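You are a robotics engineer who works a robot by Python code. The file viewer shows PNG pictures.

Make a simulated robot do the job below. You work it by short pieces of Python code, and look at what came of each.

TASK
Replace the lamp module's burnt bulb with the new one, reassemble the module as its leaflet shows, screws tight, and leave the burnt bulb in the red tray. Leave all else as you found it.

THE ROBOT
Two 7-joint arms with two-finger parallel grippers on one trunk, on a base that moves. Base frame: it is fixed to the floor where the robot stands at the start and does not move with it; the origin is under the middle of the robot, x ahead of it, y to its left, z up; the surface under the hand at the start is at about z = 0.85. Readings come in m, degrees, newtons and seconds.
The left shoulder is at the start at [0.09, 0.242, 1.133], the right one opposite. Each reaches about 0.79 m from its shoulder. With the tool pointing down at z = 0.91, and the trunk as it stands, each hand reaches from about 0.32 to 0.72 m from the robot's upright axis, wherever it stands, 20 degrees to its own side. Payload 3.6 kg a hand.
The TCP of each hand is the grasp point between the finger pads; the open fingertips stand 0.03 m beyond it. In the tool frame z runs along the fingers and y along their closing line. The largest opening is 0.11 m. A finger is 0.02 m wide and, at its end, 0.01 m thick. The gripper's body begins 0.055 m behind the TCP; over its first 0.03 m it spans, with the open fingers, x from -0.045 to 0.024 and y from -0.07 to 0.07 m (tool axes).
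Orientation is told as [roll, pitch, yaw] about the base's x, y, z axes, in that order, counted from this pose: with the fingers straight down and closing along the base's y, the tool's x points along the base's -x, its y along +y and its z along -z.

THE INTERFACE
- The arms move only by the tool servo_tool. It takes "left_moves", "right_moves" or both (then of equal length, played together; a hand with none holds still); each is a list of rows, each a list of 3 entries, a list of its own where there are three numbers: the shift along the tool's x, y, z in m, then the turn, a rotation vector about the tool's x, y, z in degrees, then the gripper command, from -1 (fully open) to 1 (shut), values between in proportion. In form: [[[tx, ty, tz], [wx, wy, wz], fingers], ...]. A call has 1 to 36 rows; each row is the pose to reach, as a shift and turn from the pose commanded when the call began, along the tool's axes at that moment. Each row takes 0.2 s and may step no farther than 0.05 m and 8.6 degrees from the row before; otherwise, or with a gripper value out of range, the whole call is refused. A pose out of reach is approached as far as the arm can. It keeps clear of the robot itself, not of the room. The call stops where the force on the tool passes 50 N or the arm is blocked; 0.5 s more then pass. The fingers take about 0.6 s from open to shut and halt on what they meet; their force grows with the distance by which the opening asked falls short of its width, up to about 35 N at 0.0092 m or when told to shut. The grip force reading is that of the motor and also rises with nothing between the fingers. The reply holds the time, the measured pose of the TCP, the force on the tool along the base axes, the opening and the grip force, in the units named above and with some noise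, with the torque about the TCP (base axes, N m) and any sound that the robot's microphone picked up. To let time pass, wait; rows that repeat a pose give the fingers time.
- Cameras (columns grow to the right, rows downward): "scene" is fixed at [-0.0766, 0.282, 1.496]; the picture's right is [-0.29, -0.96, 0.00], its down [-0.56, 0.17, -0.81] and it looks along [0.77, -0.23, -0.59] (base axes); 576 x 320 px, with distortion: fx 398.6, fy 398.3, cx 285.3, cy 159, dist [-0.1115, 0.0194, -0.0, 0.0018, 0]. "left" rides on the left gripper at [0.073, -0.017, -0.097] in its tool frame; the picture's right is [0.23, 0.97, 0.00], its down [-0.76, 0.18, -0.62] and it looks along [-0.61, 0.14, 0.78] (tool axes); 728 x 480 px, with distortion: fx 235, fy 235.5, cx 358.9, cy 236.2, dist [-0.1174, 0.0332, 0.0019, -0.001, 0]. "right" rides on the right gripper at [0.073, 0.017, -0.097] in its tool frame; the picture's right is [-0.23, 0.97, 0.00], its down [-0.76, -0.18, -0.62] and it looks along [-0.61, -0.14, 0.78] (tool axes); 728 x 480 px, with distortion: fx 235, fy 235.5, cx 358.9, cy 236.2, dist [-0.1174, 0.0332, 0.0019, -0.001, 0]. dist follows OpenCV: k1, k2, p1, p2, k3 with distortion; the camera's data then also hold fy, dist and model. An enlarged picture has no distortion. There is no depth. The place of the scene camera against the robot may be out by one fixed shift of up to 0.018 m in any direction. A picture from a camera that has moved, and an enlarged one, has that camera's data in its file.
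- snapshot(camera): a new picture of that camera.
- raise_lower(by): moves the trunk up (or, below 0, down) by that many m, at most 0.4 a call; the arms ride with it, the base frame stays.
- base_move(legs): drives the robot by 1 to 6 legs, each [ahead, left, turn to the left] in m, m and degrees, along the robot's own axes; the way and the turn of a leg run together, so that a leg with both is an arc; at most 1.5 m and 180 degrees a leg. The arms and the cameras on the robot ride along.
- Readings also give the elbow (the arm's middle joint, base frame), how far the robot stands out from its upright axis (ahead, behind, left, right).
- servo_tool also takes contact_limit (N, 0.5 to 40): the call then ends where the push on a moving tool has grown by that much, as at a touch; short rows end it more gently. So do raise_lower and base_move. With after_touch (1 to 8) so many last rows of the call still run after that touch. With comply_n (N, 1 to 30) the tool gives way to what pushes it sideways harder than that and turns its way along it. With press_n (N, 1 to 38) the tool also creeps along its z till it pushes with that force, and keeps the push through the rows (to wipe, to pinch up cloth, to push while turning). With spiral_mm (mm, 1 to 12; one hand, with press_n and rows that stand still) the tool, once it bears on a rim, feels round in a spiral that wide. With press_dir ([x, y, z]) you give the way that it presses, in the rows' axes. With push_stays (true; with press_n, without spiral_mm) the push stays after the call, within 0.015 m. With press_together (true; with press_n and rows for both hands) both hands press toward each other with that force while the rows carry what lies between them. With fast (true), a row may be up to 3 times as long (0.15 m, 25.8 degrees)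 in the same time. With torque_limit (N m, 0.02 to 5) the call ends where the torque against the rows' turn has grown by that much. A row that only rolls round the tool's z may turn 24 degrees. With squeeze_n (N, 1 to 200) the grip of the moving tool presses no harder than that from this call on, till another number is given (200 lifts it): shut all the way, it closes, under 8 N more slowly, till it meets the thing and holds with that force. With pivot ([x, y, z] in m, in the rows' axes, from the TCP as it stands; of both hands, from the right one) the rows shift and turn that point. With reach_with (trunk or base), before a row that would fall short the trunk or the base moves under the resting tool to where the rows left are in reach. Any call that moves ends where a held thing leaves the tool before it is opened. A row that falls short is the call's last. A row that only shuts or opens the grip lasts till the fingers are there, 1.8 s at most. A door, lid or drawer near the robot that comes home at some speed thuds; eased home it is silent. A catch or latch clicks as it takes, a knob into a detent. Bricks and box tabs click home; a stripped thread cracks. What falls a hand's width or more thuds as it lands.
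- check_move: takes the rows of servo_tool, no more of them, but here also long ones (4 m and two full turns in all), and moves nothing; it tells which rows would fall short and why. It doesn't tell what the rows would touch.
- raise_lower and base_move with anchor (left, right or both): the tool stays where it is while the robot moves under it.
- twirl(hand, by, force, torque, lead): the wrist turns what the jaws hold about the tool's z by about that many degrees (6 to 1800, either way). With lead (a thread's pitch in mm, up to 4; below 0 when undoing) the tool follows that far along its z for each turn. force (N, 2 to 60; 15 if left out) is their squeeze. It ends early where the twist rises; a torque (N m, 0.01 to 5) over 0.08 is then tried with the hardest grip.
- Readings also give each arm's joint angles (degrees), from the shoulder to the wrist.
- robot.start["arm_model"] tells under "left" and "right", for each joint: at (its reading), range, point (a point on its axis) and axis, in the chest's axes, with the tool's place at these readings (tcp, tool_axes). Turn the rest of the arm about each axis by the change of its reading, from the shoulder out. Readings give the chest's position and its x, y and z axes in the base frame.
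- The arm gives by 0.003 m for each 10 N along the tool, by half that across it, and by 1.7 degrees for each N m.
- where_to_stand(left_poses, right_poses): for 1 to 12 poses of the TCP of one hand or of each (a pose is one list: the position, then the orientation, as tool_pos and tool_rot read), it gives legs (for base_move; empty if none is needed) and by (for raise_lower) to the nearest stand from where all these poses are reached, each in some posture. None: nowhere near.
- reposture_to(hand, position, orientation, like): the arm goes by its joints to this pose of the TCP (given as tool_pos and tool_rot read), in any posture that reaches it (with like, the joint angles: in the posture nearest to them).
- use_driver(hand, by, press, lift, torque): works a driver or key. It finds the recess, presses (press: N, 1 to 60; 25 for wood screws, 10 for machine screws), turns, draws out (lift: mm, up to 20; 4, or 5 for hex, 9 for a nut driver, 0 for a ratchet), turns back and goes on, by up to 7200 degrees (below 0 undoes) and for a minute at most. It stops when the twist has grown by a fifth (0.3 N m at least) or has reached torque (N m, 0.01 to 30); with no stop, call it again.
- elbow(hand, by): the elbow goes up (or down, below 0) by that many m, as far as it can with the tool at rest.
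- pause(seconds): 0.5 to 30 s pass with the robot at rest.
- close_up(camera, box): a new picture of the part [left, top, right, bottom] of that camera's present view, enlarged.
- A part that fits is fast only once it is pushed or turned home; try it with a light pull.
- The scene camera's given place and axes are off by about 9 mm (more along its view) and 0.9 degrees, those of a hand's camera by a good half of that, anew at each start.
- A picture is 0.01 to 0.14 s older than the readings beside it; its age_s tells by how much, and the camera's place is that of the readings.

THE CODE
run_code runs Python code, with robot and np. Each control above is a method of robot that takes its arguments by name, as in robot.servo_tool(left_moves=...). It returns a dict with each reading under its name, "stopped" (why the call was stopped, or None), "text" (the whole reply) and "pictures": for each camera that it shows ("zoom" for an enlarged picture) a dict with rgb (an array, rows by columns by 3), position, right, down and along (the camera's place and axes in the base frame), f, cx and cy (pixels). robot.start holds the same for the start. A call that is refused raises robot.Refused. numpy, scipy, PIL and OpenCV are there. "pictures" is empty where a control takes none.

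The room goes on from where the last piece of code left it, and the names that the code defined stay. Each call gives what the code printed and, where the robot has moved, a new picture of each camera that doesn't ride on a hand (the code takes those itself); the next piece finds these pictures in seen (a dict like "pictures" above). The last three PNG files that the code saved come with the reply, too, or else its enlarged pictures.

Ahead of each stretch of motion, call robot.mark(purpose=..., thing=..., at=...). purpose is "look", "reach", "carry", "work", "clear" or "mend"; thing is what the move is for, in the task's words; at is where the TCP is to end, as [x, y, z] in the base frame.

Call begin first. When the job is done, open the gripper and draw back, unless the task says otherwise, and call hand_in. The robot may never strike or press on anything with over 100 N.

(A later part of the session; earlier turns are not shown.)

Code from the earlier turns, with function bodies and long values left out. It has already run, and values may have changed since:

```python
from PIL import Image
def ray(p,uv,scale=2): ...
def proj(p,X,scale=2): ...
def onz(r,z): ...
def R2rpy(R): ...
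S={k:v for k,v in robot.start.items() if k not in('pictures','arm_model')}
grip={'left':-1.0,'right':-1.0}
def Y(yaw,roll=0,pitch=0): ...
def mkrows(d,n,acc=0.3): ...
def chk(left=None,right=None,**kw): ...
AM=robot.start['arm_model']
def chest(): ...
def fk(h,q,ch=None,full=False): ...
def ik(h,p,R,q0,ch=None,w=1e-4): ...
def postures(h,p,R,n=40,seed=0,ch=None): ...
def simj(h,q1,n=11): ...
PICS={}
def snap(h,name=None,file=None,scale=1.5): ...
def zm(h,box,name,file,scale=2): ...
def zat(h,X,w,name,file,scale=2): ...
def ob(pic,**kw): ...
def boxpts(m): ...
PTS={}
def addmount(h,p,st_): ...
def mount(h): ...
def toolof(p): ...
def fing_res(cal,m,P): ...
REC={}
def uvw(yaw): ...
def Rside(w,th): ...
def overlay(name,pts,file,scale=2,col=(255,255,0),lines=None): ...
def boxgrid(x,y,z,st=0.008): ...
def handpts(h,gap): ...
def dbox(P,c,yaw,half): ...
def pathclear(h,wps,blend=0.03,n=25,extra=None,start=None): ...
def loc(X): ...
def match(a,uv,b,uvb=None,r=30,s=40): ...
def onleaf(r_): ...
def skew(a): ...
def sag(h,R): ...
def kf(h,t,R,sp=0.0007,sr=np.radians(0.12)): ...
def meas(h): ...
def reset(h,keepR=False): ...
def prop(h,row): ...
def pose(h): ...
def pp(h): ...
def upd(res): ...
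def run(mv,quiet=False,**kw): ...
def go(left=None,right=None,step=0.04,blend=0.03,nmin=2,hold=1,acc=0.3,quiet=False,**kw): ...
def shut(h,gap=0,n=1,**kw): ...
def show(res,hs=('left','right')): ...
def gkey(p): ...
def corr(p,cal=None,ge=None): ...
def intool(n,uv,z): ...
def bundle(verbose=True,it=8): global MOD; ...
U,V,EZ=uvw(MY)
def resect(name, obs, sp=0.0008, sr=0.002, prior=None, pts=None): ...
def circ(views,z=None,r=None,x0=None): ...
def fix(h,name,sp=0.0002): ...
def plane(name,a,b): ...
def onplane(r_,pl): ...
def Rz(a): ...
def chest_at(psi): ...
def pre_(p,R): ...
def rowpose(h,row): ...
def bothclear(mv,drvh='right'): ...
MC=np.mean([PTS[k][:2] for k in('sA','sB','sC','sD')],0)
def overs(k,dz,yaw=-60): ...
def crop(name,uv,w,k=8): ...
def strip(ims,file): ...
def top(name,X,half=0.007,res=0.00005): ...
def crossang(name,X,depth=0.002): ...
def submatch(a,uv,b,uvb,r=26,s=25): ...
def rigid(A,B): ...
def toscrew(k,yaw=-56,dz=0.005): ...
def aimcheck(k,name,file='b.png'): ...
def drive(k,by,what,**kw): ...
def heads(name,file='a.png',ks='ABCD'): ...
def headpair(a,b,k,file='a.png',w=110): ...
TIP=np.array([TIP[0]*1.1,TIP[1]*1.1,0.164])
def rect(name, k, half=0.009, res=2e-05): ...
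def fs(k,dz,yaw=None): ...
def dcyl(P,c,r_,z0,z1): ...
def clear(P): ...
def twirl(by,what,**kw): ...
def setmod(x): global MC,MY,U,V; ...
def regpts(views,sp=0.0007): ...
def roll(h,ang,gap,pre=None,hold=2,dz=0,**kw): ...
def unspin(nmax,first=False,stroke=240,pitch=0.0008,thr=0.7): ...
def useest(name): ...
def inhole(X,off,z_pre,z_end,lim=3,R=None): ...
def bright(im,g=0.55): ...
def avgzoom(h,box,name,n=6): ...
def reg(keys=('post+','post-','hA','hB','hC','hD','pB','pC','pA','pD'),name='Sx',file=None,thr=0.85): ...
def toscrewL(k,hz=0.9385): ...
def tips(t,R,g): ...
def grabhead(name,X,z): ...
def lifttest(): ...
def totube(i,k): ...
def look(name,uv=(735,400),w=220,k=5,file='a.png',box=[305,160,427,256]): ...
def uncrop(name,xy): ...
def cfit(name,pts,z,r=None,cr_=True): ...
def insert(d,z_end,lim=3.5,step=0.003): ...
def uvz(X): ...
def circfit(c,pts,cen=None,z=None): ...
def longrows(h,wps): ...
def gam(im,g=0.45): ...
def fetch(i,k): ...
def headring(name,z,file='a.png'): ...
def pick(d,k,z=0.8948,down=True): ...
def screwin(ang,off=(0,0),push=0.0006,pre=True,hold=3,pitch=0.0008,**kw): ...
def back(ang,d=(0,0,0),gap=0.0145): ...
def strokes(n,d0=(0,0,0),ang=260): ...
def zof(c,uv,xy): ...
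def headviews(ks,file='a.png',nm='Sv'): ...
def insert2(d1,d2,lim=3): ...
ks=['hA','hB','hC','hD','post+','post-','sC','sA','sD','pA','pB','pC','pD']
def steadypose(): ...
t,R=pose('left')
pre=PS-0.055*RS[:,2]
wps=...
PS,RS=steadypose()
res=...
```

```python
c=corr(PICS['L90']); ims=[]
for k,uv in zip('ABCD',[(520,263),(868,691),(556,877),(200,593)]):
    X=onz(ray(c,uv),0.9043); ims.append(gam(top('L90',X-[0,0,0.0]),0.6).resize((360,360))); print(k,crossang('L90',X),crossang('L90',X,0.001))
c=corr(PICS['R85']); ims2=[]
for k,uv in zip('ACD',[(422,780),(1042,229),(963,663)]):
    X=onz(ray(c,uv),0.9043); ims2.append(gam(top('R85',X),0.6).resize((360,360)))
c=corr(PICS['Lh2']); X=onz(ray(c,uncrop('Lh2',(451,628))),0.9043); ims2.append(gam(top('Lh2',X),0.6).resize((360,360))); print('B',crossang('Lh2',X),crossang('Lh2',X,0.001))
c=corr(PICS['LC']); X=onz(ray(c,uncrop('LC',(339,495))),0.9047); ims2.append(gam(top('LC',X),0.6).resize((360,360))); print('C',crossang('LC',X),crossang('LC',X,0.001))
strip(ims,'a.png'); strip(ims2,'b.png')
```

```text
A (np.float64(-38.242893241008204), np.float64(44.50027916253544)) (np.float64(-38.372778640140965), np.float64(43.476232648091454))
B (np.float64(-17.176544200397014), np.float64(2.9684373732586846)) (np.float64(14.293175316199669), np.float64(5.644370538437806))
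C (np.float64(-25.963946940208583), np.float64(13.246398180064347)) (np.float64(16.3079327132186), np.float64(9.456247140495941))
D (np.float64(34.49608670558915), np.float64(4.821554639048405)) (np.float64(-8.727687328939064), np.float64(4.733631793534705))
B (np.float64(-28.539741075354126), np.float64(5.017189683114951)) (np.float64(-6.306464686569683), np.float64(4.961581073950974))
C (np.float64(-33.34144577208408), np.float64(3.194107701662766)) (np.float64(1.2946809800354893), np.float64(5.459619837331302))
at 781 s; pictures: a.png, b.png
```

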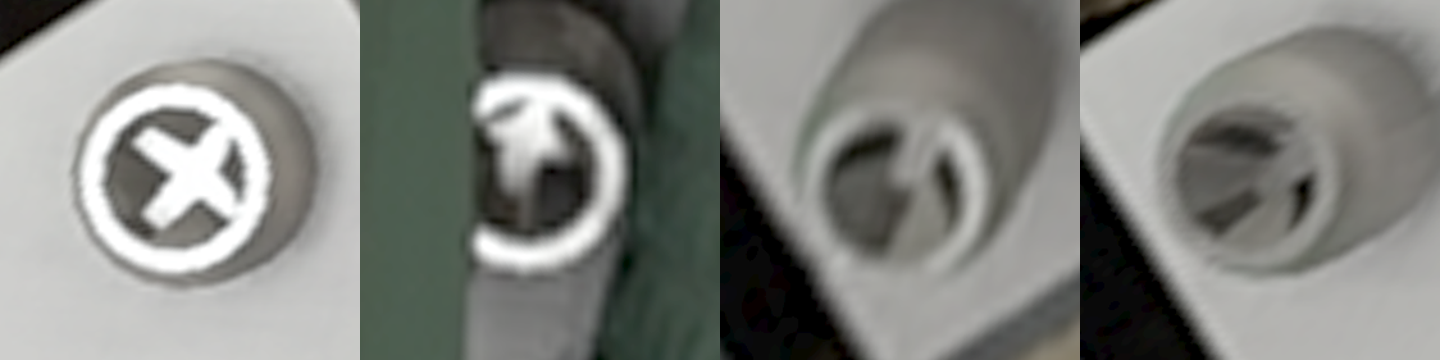

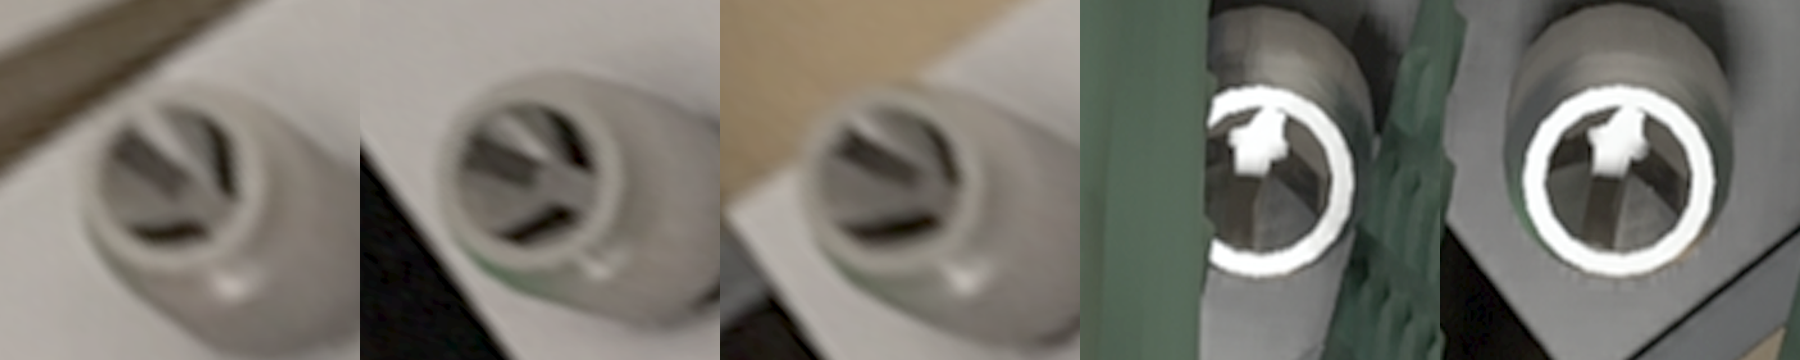

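```python
YW=dict(B=-21,D=-41.5,A=-44,C=-28)
t,R=pose('right'); robot.mark(purpose='reach',thing='screw B with the driver',at=overs('B',0.006,YW['B'])[0].tolist())
go(right=[(0.5*(t+overs('B',0.016,-21)[0])+[0,0,0.015],Y(5)),overs('B',0.02,YW['B']),overs('B',0.006,YW['B'])],step=0.03,blend=0.01,hold=2)
aimcheck('B','R92'); 
p=zat('left',PTS['sB'],122,'L93',None); useest('L93'); t,R=pose('right'); overlay('L93',[PTS['s'+k] for k in 'ABCD']+[t+R@TIP],'a.png'); gam(Image.open('a.png'),0.6).save('a.png')
```

```text
t 784.7 stopped: None
right pos [0.4928, 0.078, 1.0732] rot [0.0, 0.0, -20.9] F [0.21, 0.12, -0.45] T [-0.04, 0.02, 0.0] gap 0.0289 gf 34.8 q [130, 20, -104, 92, -96, 104, -108]
  innov mm [-0.1  1.4 -0.2] [ 0.1 -0.6 -0.3] deg [ 0.  -0.   0.1]
right est [0.4928 0.0769 1.0732] [  0.05  -0.02 -20.93] sd [0.36 0.35 0.36]
at 785 s; pictures: scene, b.png, a.png
```

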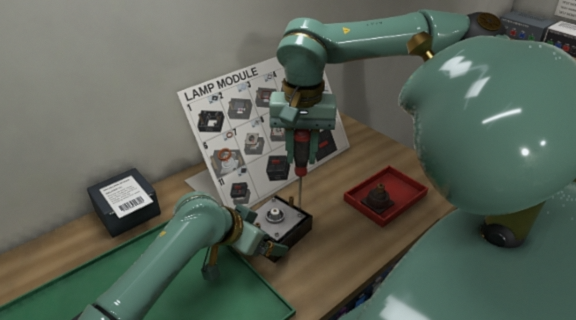

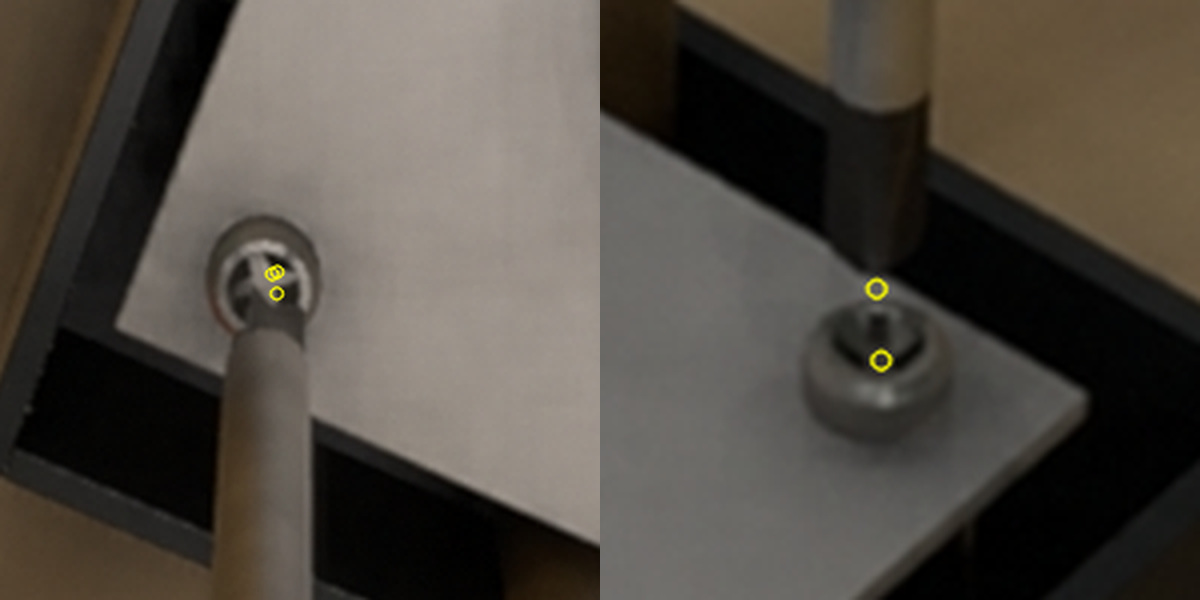

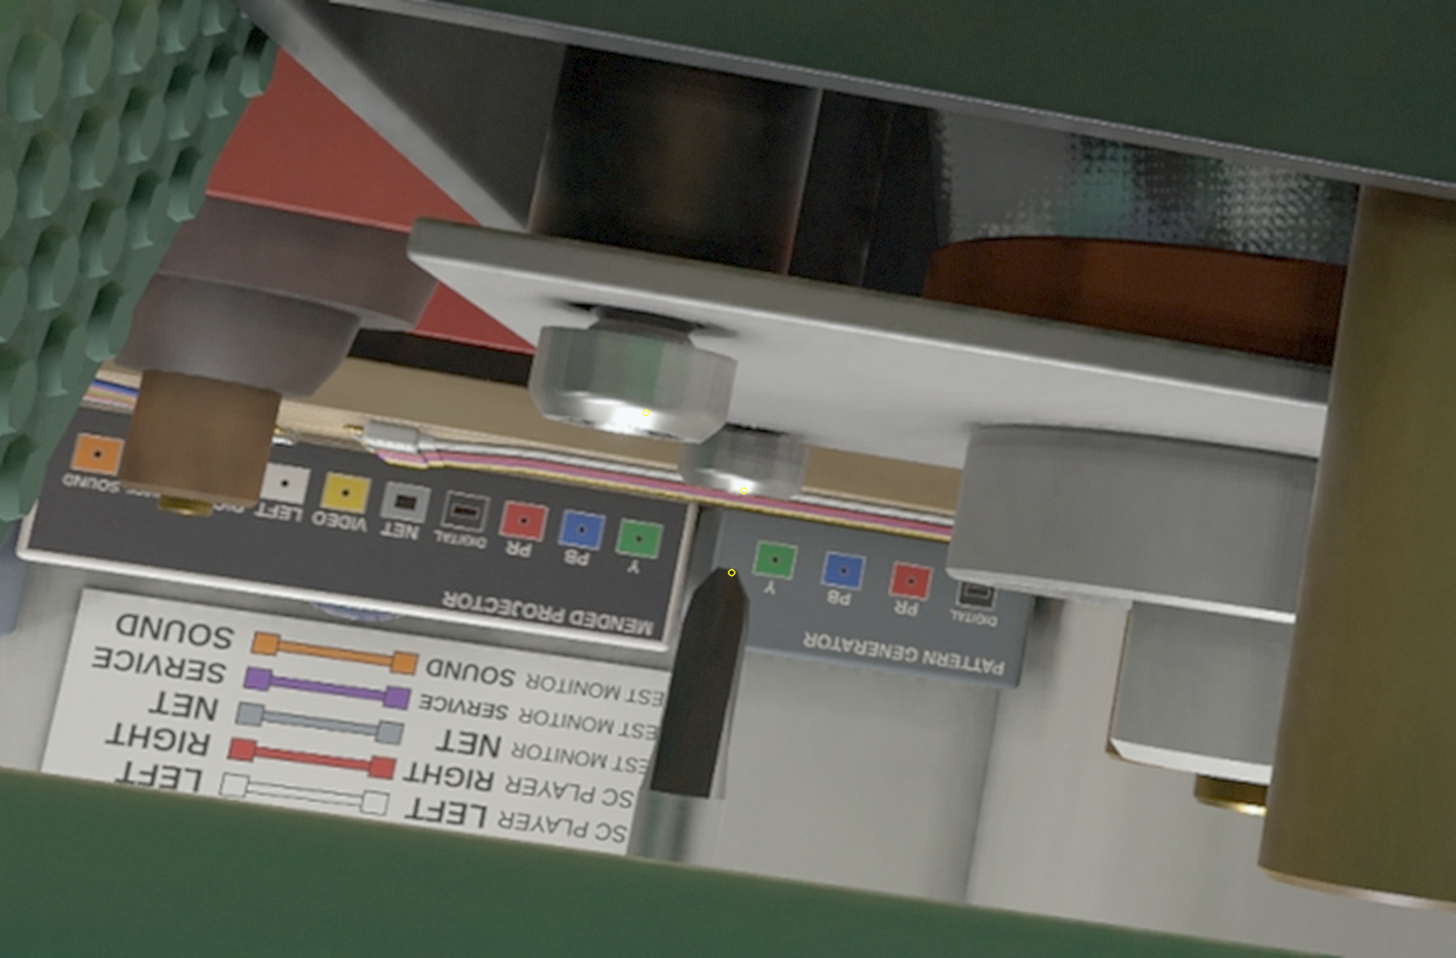

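```python
res=drive('B',900,'screw B, tighten it'); print(res['text'])
def side(k,name,file='a.png'):
    p=zat('left',PTS['s'+k],122,name,None); useest(name); uv=proj(corr(p),PTS['s'+k])[0]; im=gam(crop(name,uv,300,3),0.6)
    if file: im.save(file)
    return im
side('B','L94')
```

```text
t 837.2 stopped: the twist has grown
left pos [0.4747, 0.1734, 0.8913] rot [0.3, -42.2, -57.9] F [-1.1, 0.7, 0.4] T [-0.25, -0.06, -0.16] gap 0.1038 gf 35.2 q [68, 36, -67, 108, 91, -69, 8]
right pos [0.4904, 0.0775, 1.0645] rot [0.6, 0.5, -147.2] F [0.2, 0.3, 1.6] T [0.07, 0.01, 0.01] gap 0.0289 gf 34.9 q [126, 21, -99, 93, -103, 108, 20]
  | turned: 393.0
  | stopped: the twist has grown
time: 837.2
left_tool_pos: [0.4747, 0.1734, 0.8913]
left_tool_rot: [0.3, -42.2, -57.9]
left_ft_force: [-1.1, 0.7, 0.4]
left_torque: [-0.25, -0.06, -0.16]
left_finger_gap: 0.1038
left_grip_force: 35.2
left_joint angles: [68.4, 35.9, -66.8, 108.3, 91.4, -68.6, 8.2]
left_elbow: [0.1931, 0.4729, 0.9929]
right_tool_pos: [0.4904, 0.0775, 1.0645]
right_tool_rot: [0.6, 0.5, -147.2]
right_ft_force: [0.2, 0.3, 1.6]
right_torque: [0.07, 0.01, 0.01]
right_finger_gap: 0.0289
right_grip_force: 34.9
right_joint angles: [125.5, 20.7, -99.2, 93.0, -102.7, 107.5, 19.5]
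right_elbow: [0.4457, -0.2073, 1.2493]
trunk travel left (down, up): [-0.248, 0.515]
robot x, y, heading: [0.0018, 0.0045, 16.3]
stands out: [0.593, 0.294, 0.474, 0.389]
chest position: [0.0686, 0.0196, 1.1361]
chest axes: [[0.9409, 0.2746, -0.1981], [-0.2802, 0.9599, -0.0001], [0.1902, 0.0556, 0.9802]]
turned: 393.0
stopped: the twist has grown
at 837 s; pictures: scene, a.png
```

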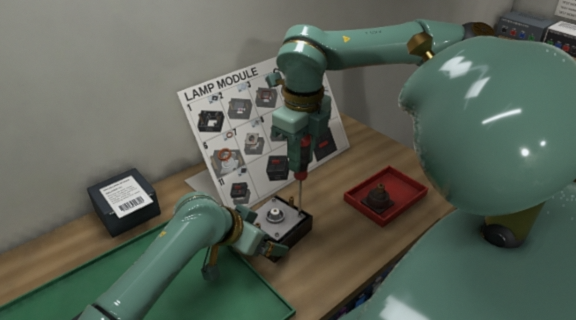

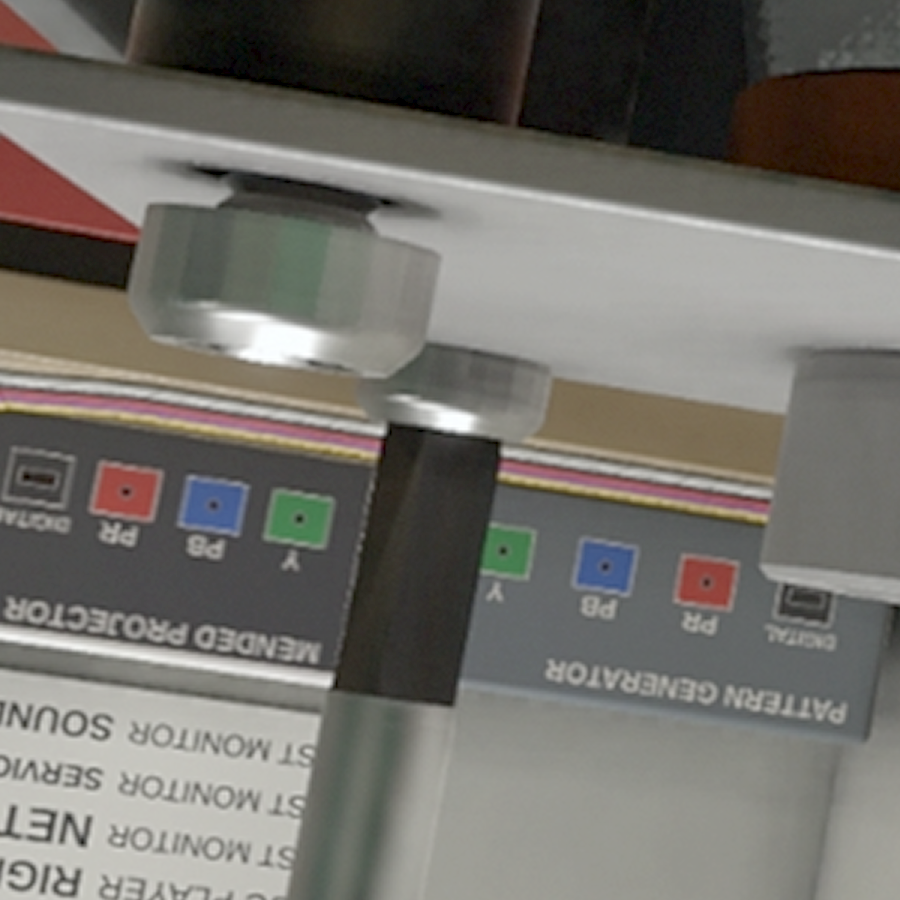

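```python
t,R=pose('right'); print((t+R@TIP-PTS['sB'])*1000, R.T@(PTS['sB']-t))
reg(keys=('post+','post-','hA','hB','pB','pA'))
def toscrew2(k,yaw,dz=0.006):
    t,R=pose('right'); robot.mark(purpose='reach',thing='screw '+k+' with the driver',at=overs(k,dz,yaw)[0].tolist())
    y0=R2rpy(R)[2]; y0=y0-360 if y0>60 else y0
    p1=overs(k,0.028,yaw)[0]; p0=np.r_[t[:2],p1[2]]
    wps=[(t+[0,0,0.008],R),(p0,Y(y0+0.15*(yaw-y0))),(p1,Y(yaw-0.1*(yaw-y0))),overs(k,dz,yaw)]
    go(right=wps,step=0.035,blend=0.008,hold=2)
toscrew2('D',YW['D']); aimcheck('D','R95'); side('D','L96')
p=zat('right',PTS['sB'],122,'R97',None); useest('R97'); uv=proj(corr(p),PTS['sB'])[0]; print(uv); gam(crop('R97',uv,120,6),0.6).save('c.png')
```

```text
[ 0.2446 -1.5565 -3.1782] [ 0.0005 -0.0007  0.1608]
module shift mm [0.84 2.41] turn -0.93 ['post+', 'post-', 'hA', 'hB', 'pB', 'pA'] res 0.23
t 842.7 stopped: None
right pos [0.5175, 0.1765, 1.0717] rot [-0.1, 0.3, -41.8] F [0.06, 0.2, -0.82] T [-0.01, -0.01, -0.01] gap 0.0289 gf 34.9 q [126, 0, -104, 63, -96, 108, -97]
  innov mm [ 2.4  0.5 -1.6] [1.6 0.8 0.8] deg [ 0.12  0.29 -0.3 ]
right est [0.5168 0.1765 1.0728] [ -0.07   0.17 -41.71] sd [0.4 0.4 0.4]
[759.5229 494.5995]
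at 843 s; pictures: scene, b.png, a.png, c.png
```

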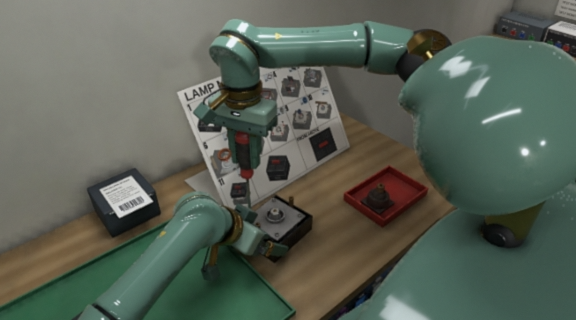

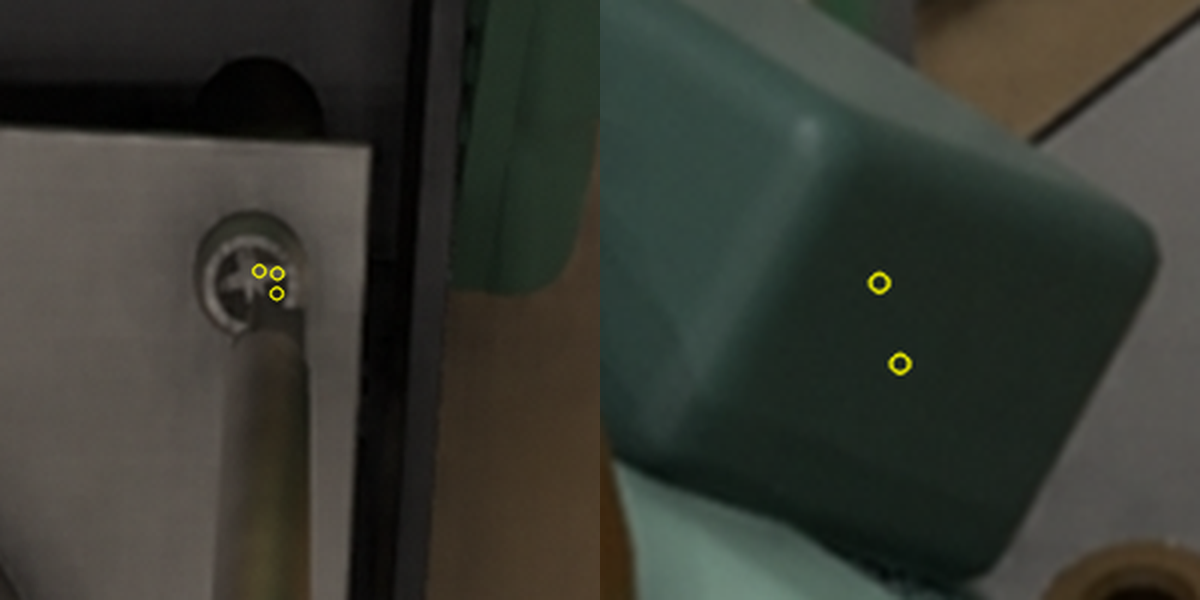

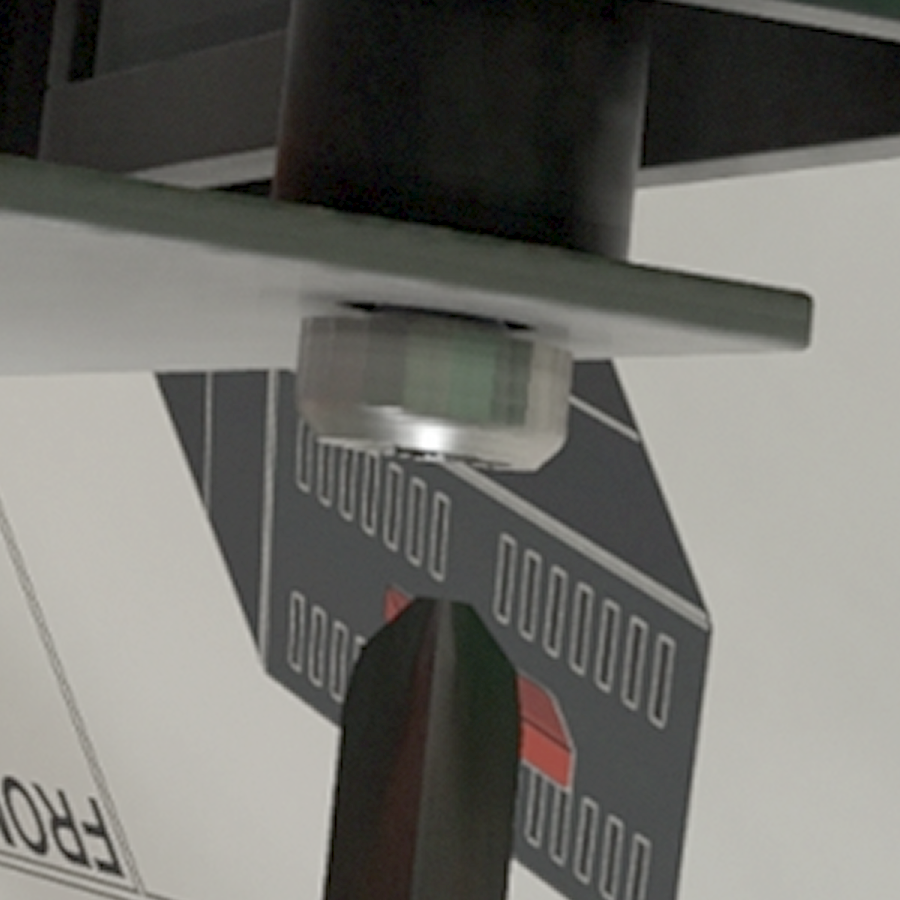

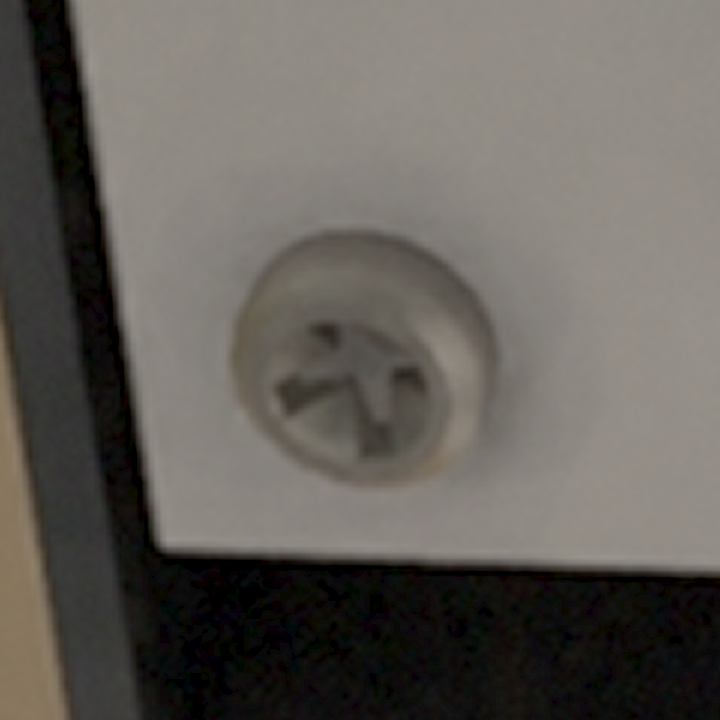

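```python
c=corr(PICS['R97']); X=PTS['sB']; gam(top('R97',X),0.6).resize((500,500)).save('c.png')
res=drive('D',900,'screw D, tighten it')
side('D','L98')
```

```text
t 890.7 stopped: the twist has grown
left pos [0.4747, 0.1734, 0.8913] rot [0.2, -42.0, -57.8] F [0.2, -0.4, 0.9] T [-0.18, -0.11, -0.14] gap 0.1038 gf 34.6 q [68, 36, -67, 108, 91, -69, 8]
right pos [0.517, 0.1761, 1.0646] rot [0.0, 0.4, -146.4] F [0.4, -1.8, -0.1] T [-0.07, 0.07, 0.0] gap 0.0289 gf 34.7 q [126, 0, -106, 64, -95, 106, 10]
  | turned: 556.0
  | stopped: the twist has grown
at 891 s; pictures: scene, c.png, a.png
```

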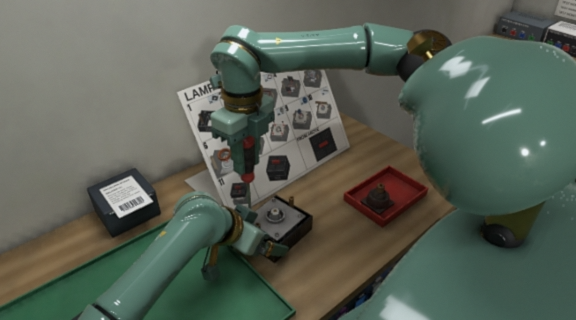

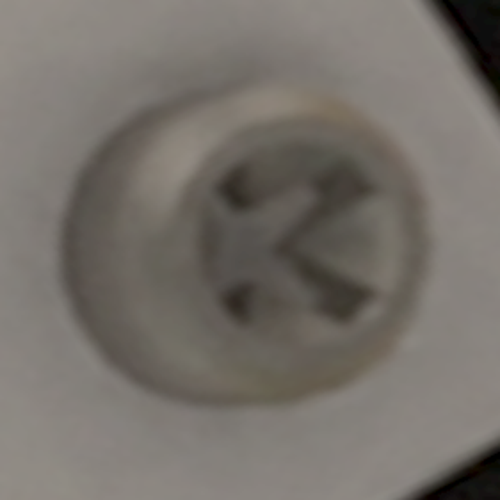

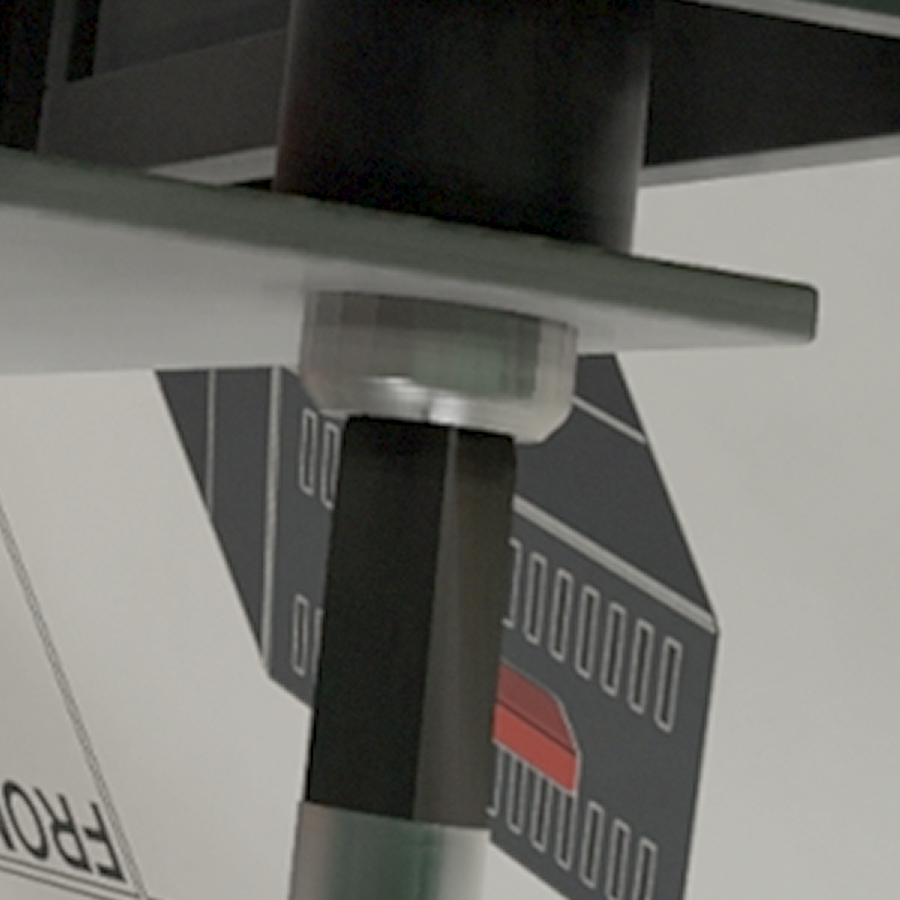

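```python
def sideavg(k,name):
    u,v=proj(corr(PICS['Lfull']),PTS['s'+k],1)[0]; avgzoom('left',[u-61,v-40,u+61,v+40.4],name,6); useest(name); return name
snap('left','Lfull'); useest('Lfull')
sideavg('D','LD0')
def nip(k,ang,tl,step=1.5):
    robot.mark(purpose='work',thing='screw %s, final tightening'%k,at=pose('right')[0].tolist())
    c=grip['right']; n=int(round(ang/step)); rows=[[[0,0,0],[0,0,0],c]]*3+[[[0,0,0],[0,0,ang*(i+1)/n],c] for i in range(n)]; rows+=[rows[-1]]*2
    res=upd(robot.servo_tool(right_moves=rows,press_n=12,torque_limit=tl)); show(res); reset('right'); print(res.get('right_mean force')); return res
res=nip('D',12,0.5)
sideavg('D','LD1')
uv=proj(corr(PICS['LD0']),PTS['sD'])[0]-[0,15]
strip([gam(crop(n,uv,130,6),0.6) for n in('LD0','LD1')],'a.png')
```

```text
t 893.9 stopped: None
left pos [0.4746, 0.1735, 0.8913] rot [0.2, -42.1, -57.9] F [1.13, 1.01, 0.6] T [-0.03, 0.0, -0.14] gap 0.1038 gf 35.3 q [68, 36, -67, 108, 92, -69, 8]
right pos [0.5174, 0.1759, 1.0646] rot [-0.1, 0.2, -158.0] F [-0.32, -0.99, 11.78] T [-0.1, 0.05, 0.32] gap 0.0289 gf 34.9 q [125, 0, -105, 64, -96, 106, 21]
[-0.32, -0.99, 11.78]
at 894 s; pictures: scene, a.png
```

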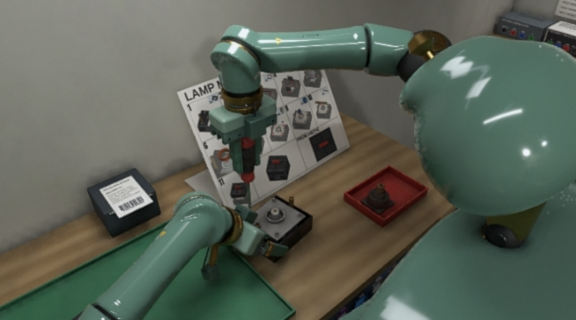

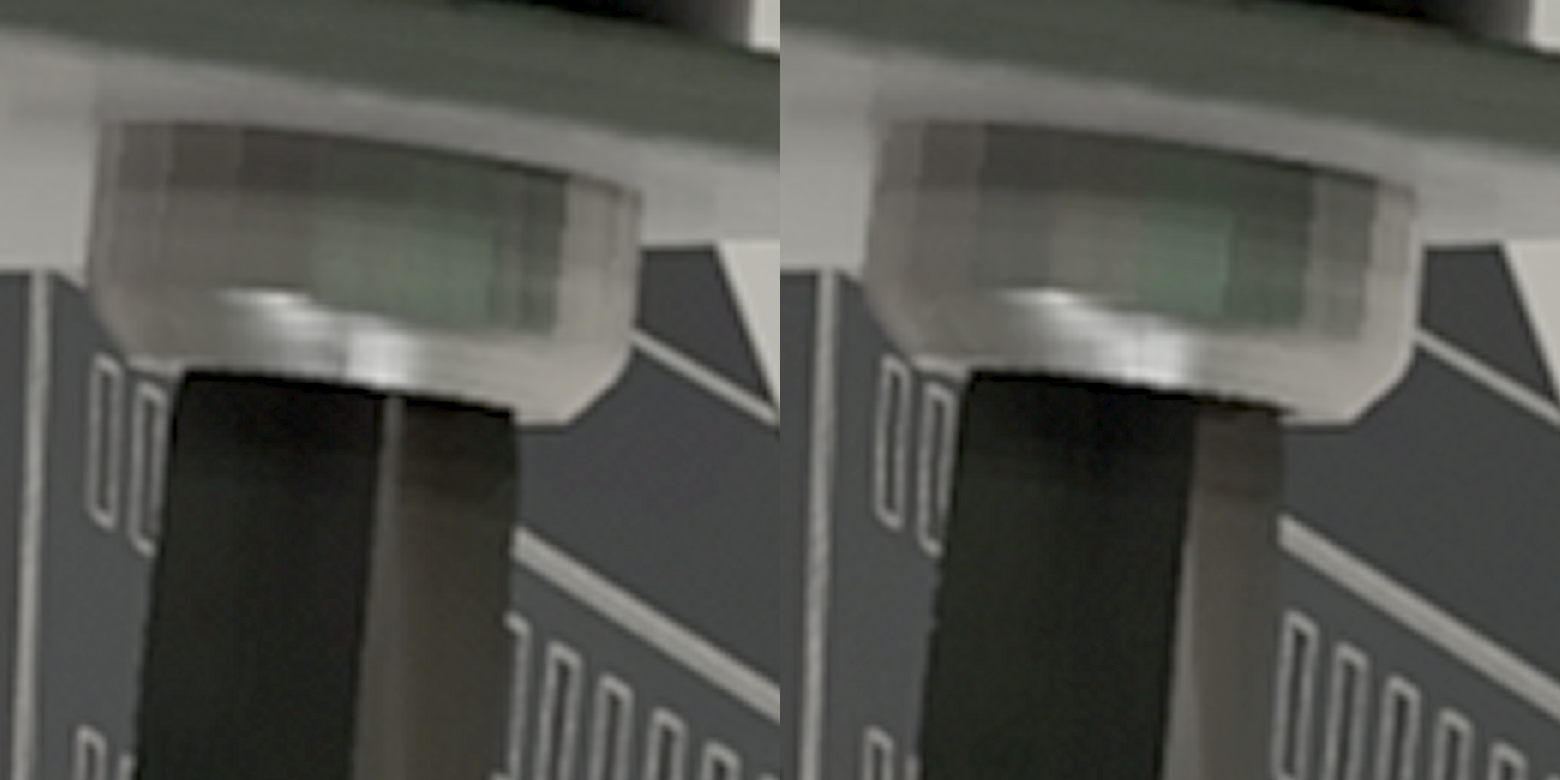

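```python
def nip(k,ang,tl,step=1.5,wait=3):
    robot.mark(purpose='work',thing='screw %s, final tightening'%k,at=pose('right')[0].tolist())
    c=grip['right']; n=int(round(ang/step)); rows=[[[0,0,0],[0,0,0],c]]*wait+[[[0,0,0],[0,0,ang*(i+1)/n],c] for i in range(n)]; rows+=[rows[-1]]*2
    res=upd(robot.servo_tool(right_moves=rows,press_n=12,torque_limit=tl)); show(res); reset('right'); print(res.get('right_mean force')); return res
res=nip('D',4.5,0.2,wait=0)
sideavg('D','LD2')
strip([gam(crop(n,uv,130,6),0.6) for n in('LD1','LD2')],'a.png')
```

```text
t 895.1 stopped: None
left pos [0.4746, 0.1735, 0.8913] rot [0.3, -42.0, -58.0] F [1.29, 0.88, 0.64] T [-0.01, 0.03, -0.13] gap 0.1038 gf 35.3 q [68, 36, -67, 108, 92, -69, 8]
right pos [0.5172, 0.176, 1.0646] rot [0.0, 0.1, -162.4] F [-0.13, -0.76, 11.52] T [-0.09, 0.01, 0.36] gap 0.0289 gf 34.6 q [125, 0, -105, 64, -96, 106, 25]
[-0.13, -0.76, 11.52]
at 895 s; pictures: scene, a.png
```

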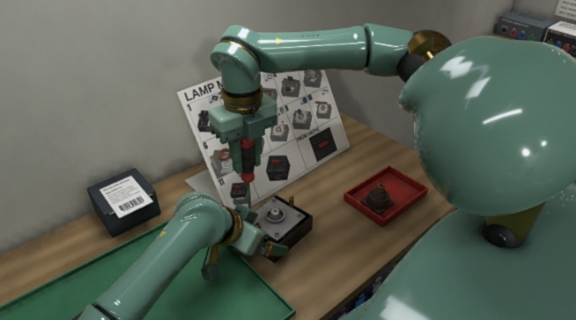

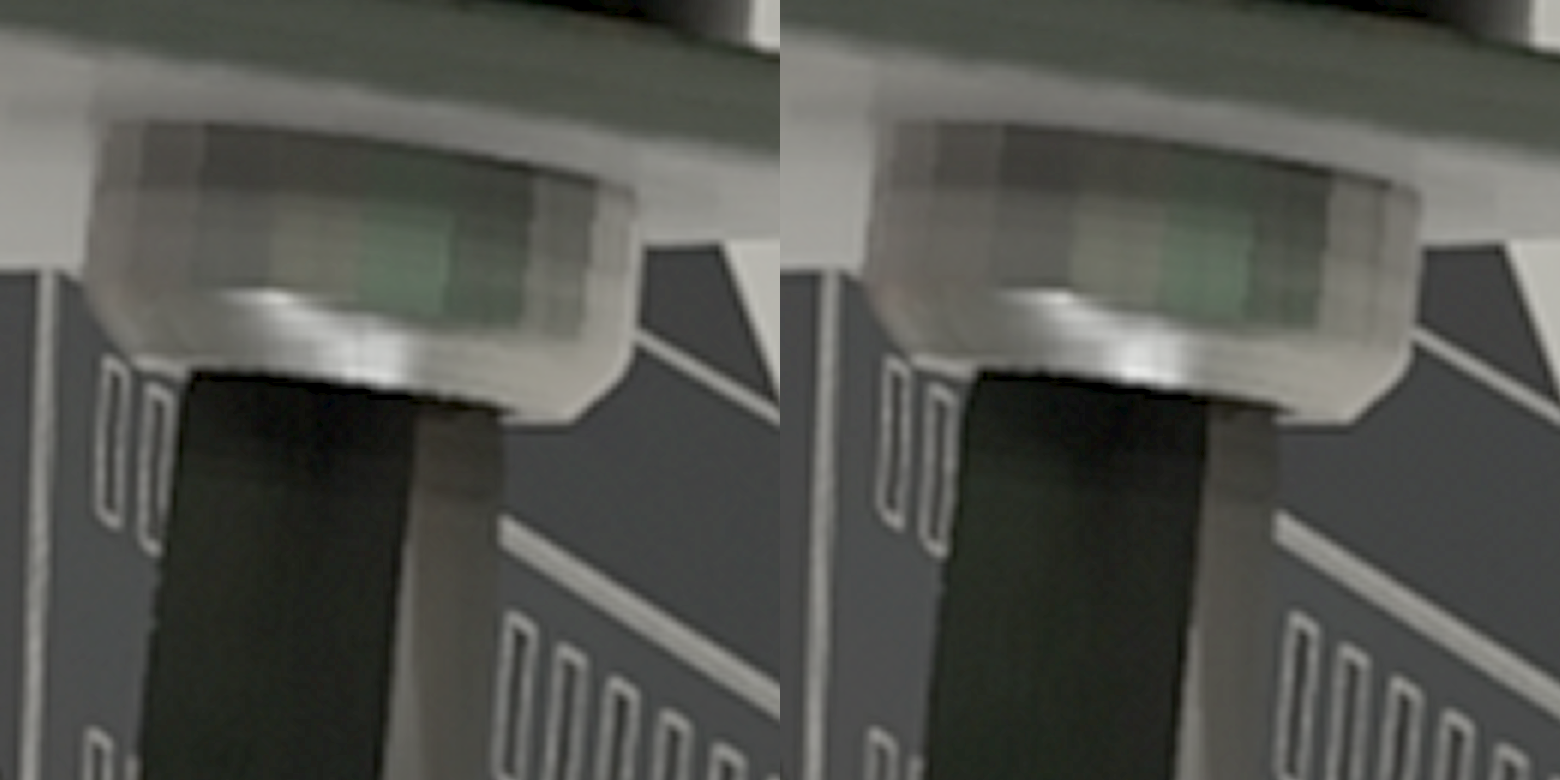

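```python
t0=np.array(REC['steady'][0])
for n,p in PICS.items():
    if p.get('cam')=='left':
        try: tt=toolof(p)[0]
        except Exception as ex: continue
        if np.linalg.norm(tt-t0)<0.006: print(n,round(p['f']),np.round(tt,4),round(p['cx']),round(p['cy']),end=' | ')
```

```text
L20 471 [0.4709 0.171  0.891 ] 348 277 | L21 471 [0.4706 0.1709 0.8911] 348 277 | H0A 1366 [0.4705 0.1708 0.8911] 188 14 | H0B 1359 [0.4705 0.1708 0.8911] 681 92 | H0C 1353 [0.4705 0.1708 0.8911] 727 134 | H0D 1340 [0.4705 0.1708 0.8911] -6 16 | H1A 1352 [0.4705 0.1709 0.8904] 196 13 | H1B 1359 [0.4705 0.1709 0.8904] 681 92 | H1C 1353 [0.4705 0.1709 0.8904] 727 128 | H1D 1340 [0.4705 0.1712 0.8905] -1 9 | H2D 1340 [0.471  0.1708 0.8904] -1 9 | H2C 1352 [0.4709 0.1709 0.8904] 733 128 | H3A 1368 [0.4709 0.1707 0.8904] 194 8 | H3B 1347 [0.4709 0.1707 0.8904] 684 90 | H3C 1352 [0.4709 0.1707 0.8904] 733 128 | H3D 1333 [0.4709 0.1707 0.8904] -5 7 | H4C 1345 [0.4703 0.1715 0.8919] 725 143 | L93 1357 [0.4742 0.1727 0.8919] 692 98 | L94 1357 [0.4741 0.1744 0.8915] 692 98 | L96 1335 [0.4744 0.1746 0.8915] 13 26 | L98 1343 [0.4741 0.1744 0.8915] 5 21 | Lfull 235 [0.4741 0.1744 0.8915] 359 236 | LD0 1340 [0.4741 0.1744 0.8915] -1 9 | LD1 1340 [0.474  0.1745 0.8915] -1 9 | LD2 1340 [0.4741 0.1745 0.8915] -1 9 |
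at 895 s; pictures: none, as the robot has not moved
```

```python
ims=[]
for n in ('H0D','LD2'):
    im=gam(crop(n,(728,465),170,5),0.6); ims.append(im)
strip(ims,'a.png')
sideavg('B','LB1'); strip([gam(crop(n,(728,470),170,5),0.6) for n in('H0B','LB1')],'b.png')
```

```text
at 895 s; pictures: a.png, b.png
```

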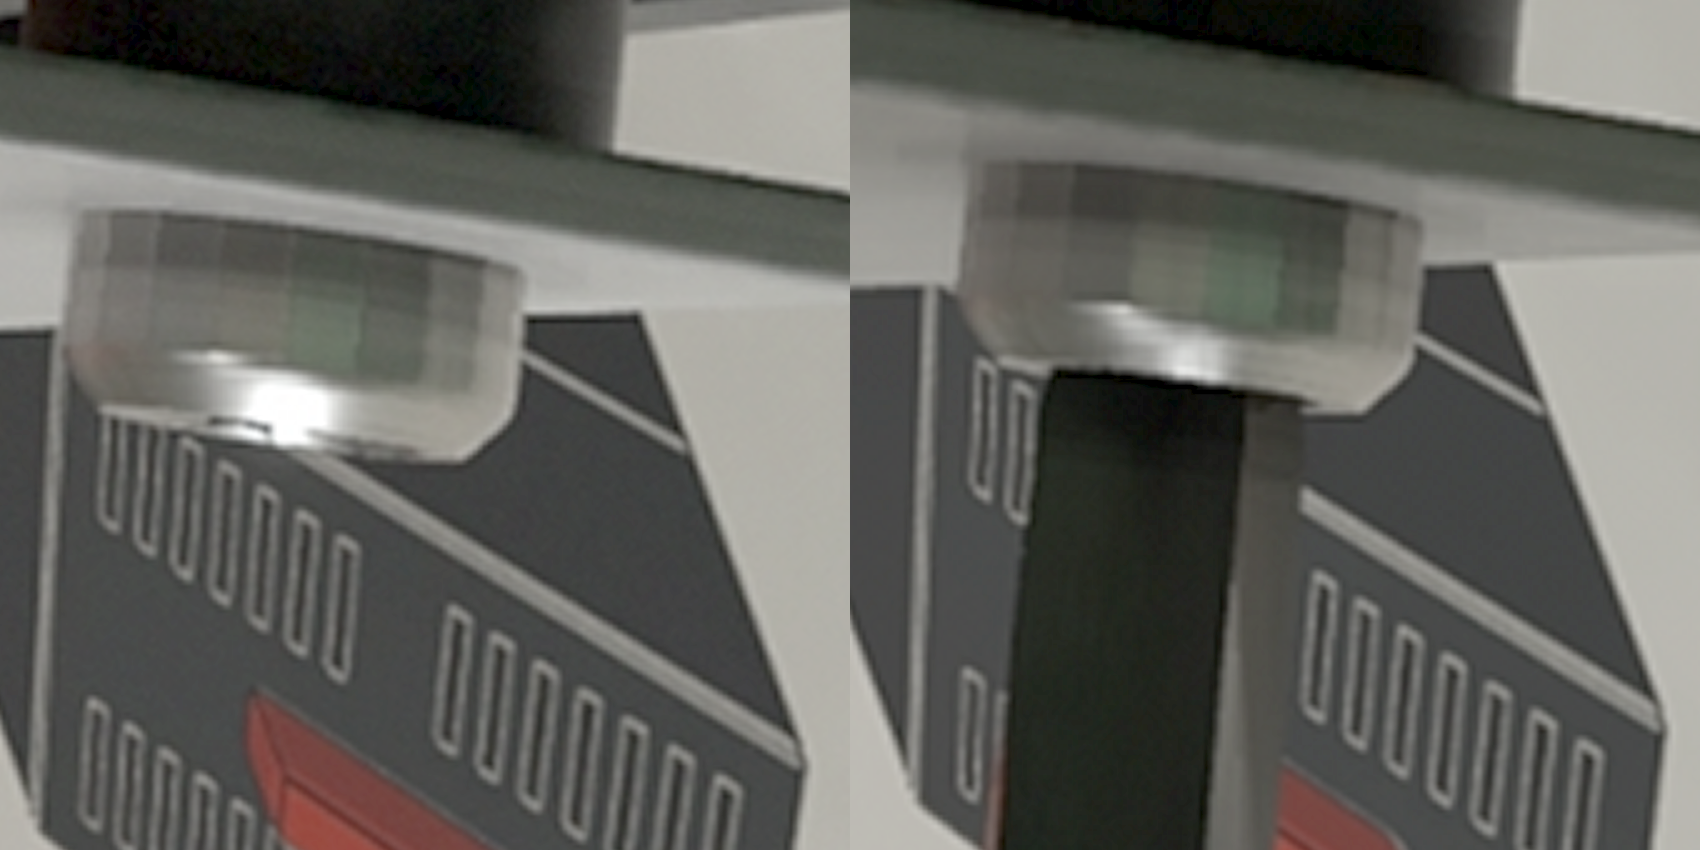

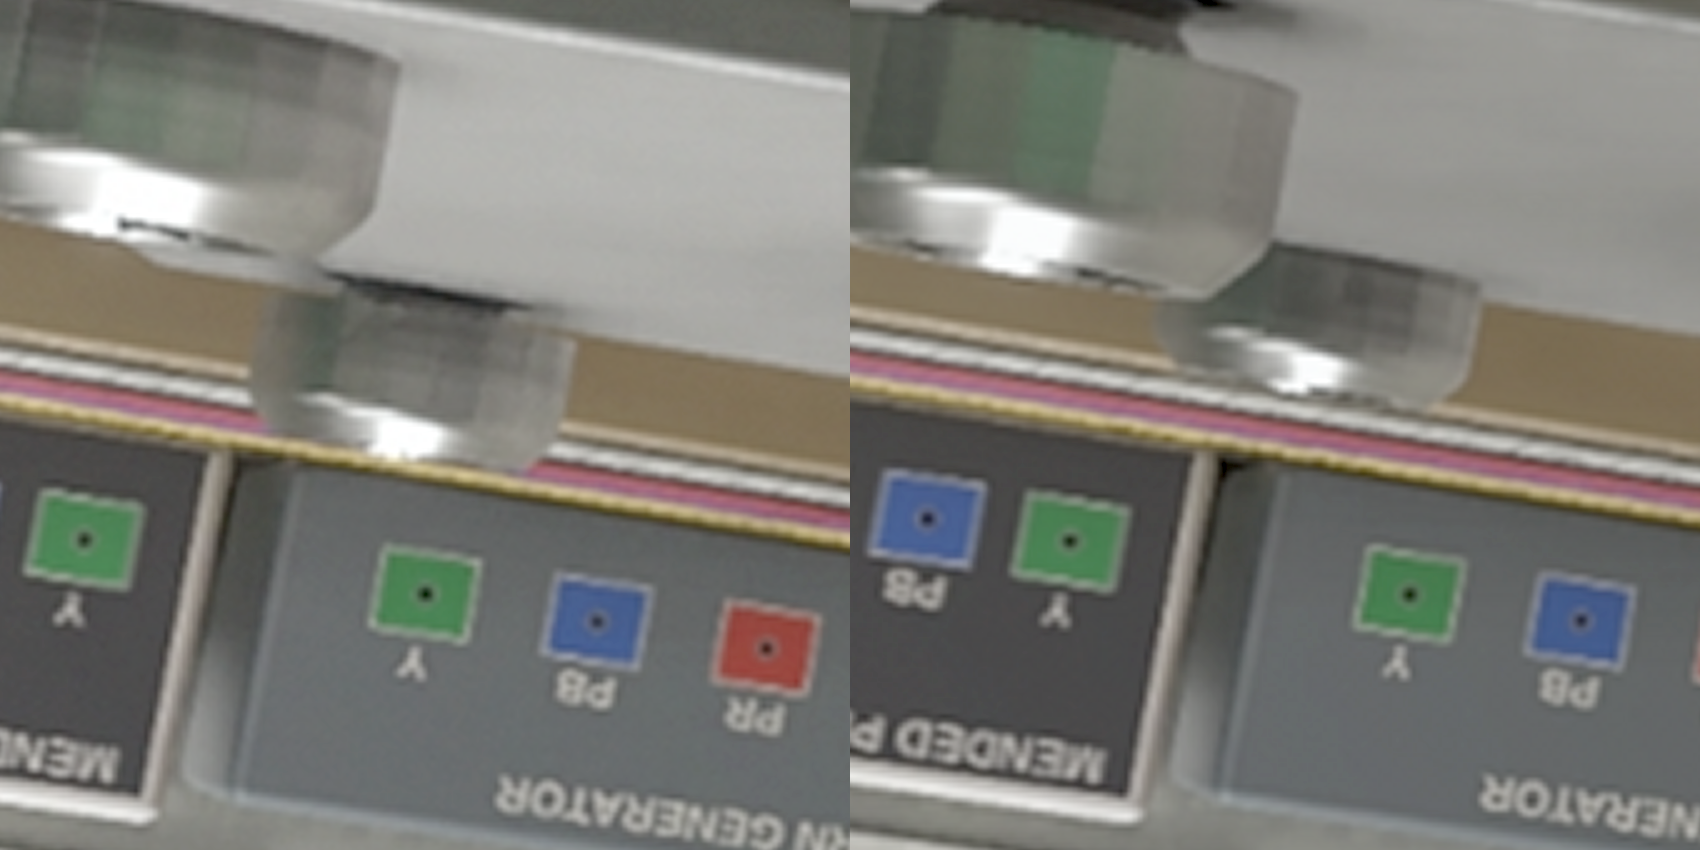

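```python
def toscrew2(k,yaw,dz=0.006,unw=3):
    t,R=pose('right'); robot.mark(purpose='reach',thing='screw '+k+' with the driver',at=overs(k,dz,yaw)[0].tolist())
    y0=R2rpy(R)[2]; y0=y0-360 if y0>60 else y0
    p1=overs(k,0.028,yaw)[0]; p0=np.r_[t[:2],p1[2]]; R1=R@Rz(-unw)
    wps=[(t+[0,0,0.002],R1),(t+[0,0,0.010],R1),(p0,Y(y0+0.15*(yaw-y0))),(p1,Y(yaw-0.1*(yaw-y0))),overs(k,dz,yaw)]
    go(right=wps,step=0.04,blend=0.008,hold=2)
toscrew2('A',YW['A']); aimcheck('A','R99'); side('A','L100')
```

```text
t 900.6 stopped: None
right pos [0.5525, 0.1161, 1.0717] rot [-0.1, 0.0, -45.0] F [-0.17, -0.18, -0.98] T [-0.01, -0.01, -0.05] gap 0.0289 gf 35.5 q [128, 9, -109, 69, -94, 105, -97]
  innov mm [-0.9  0.7 -1.7] [-0.3  0.2 -2.3] deg [-0.07  0.07 -1.  ]
right est [0.5528 0.1157 1.0718] [ -0.03   0.01 -44.75] sd [0.4 0.4 0.4]
at 901 s; pictures: scene, b.png, a.png
```

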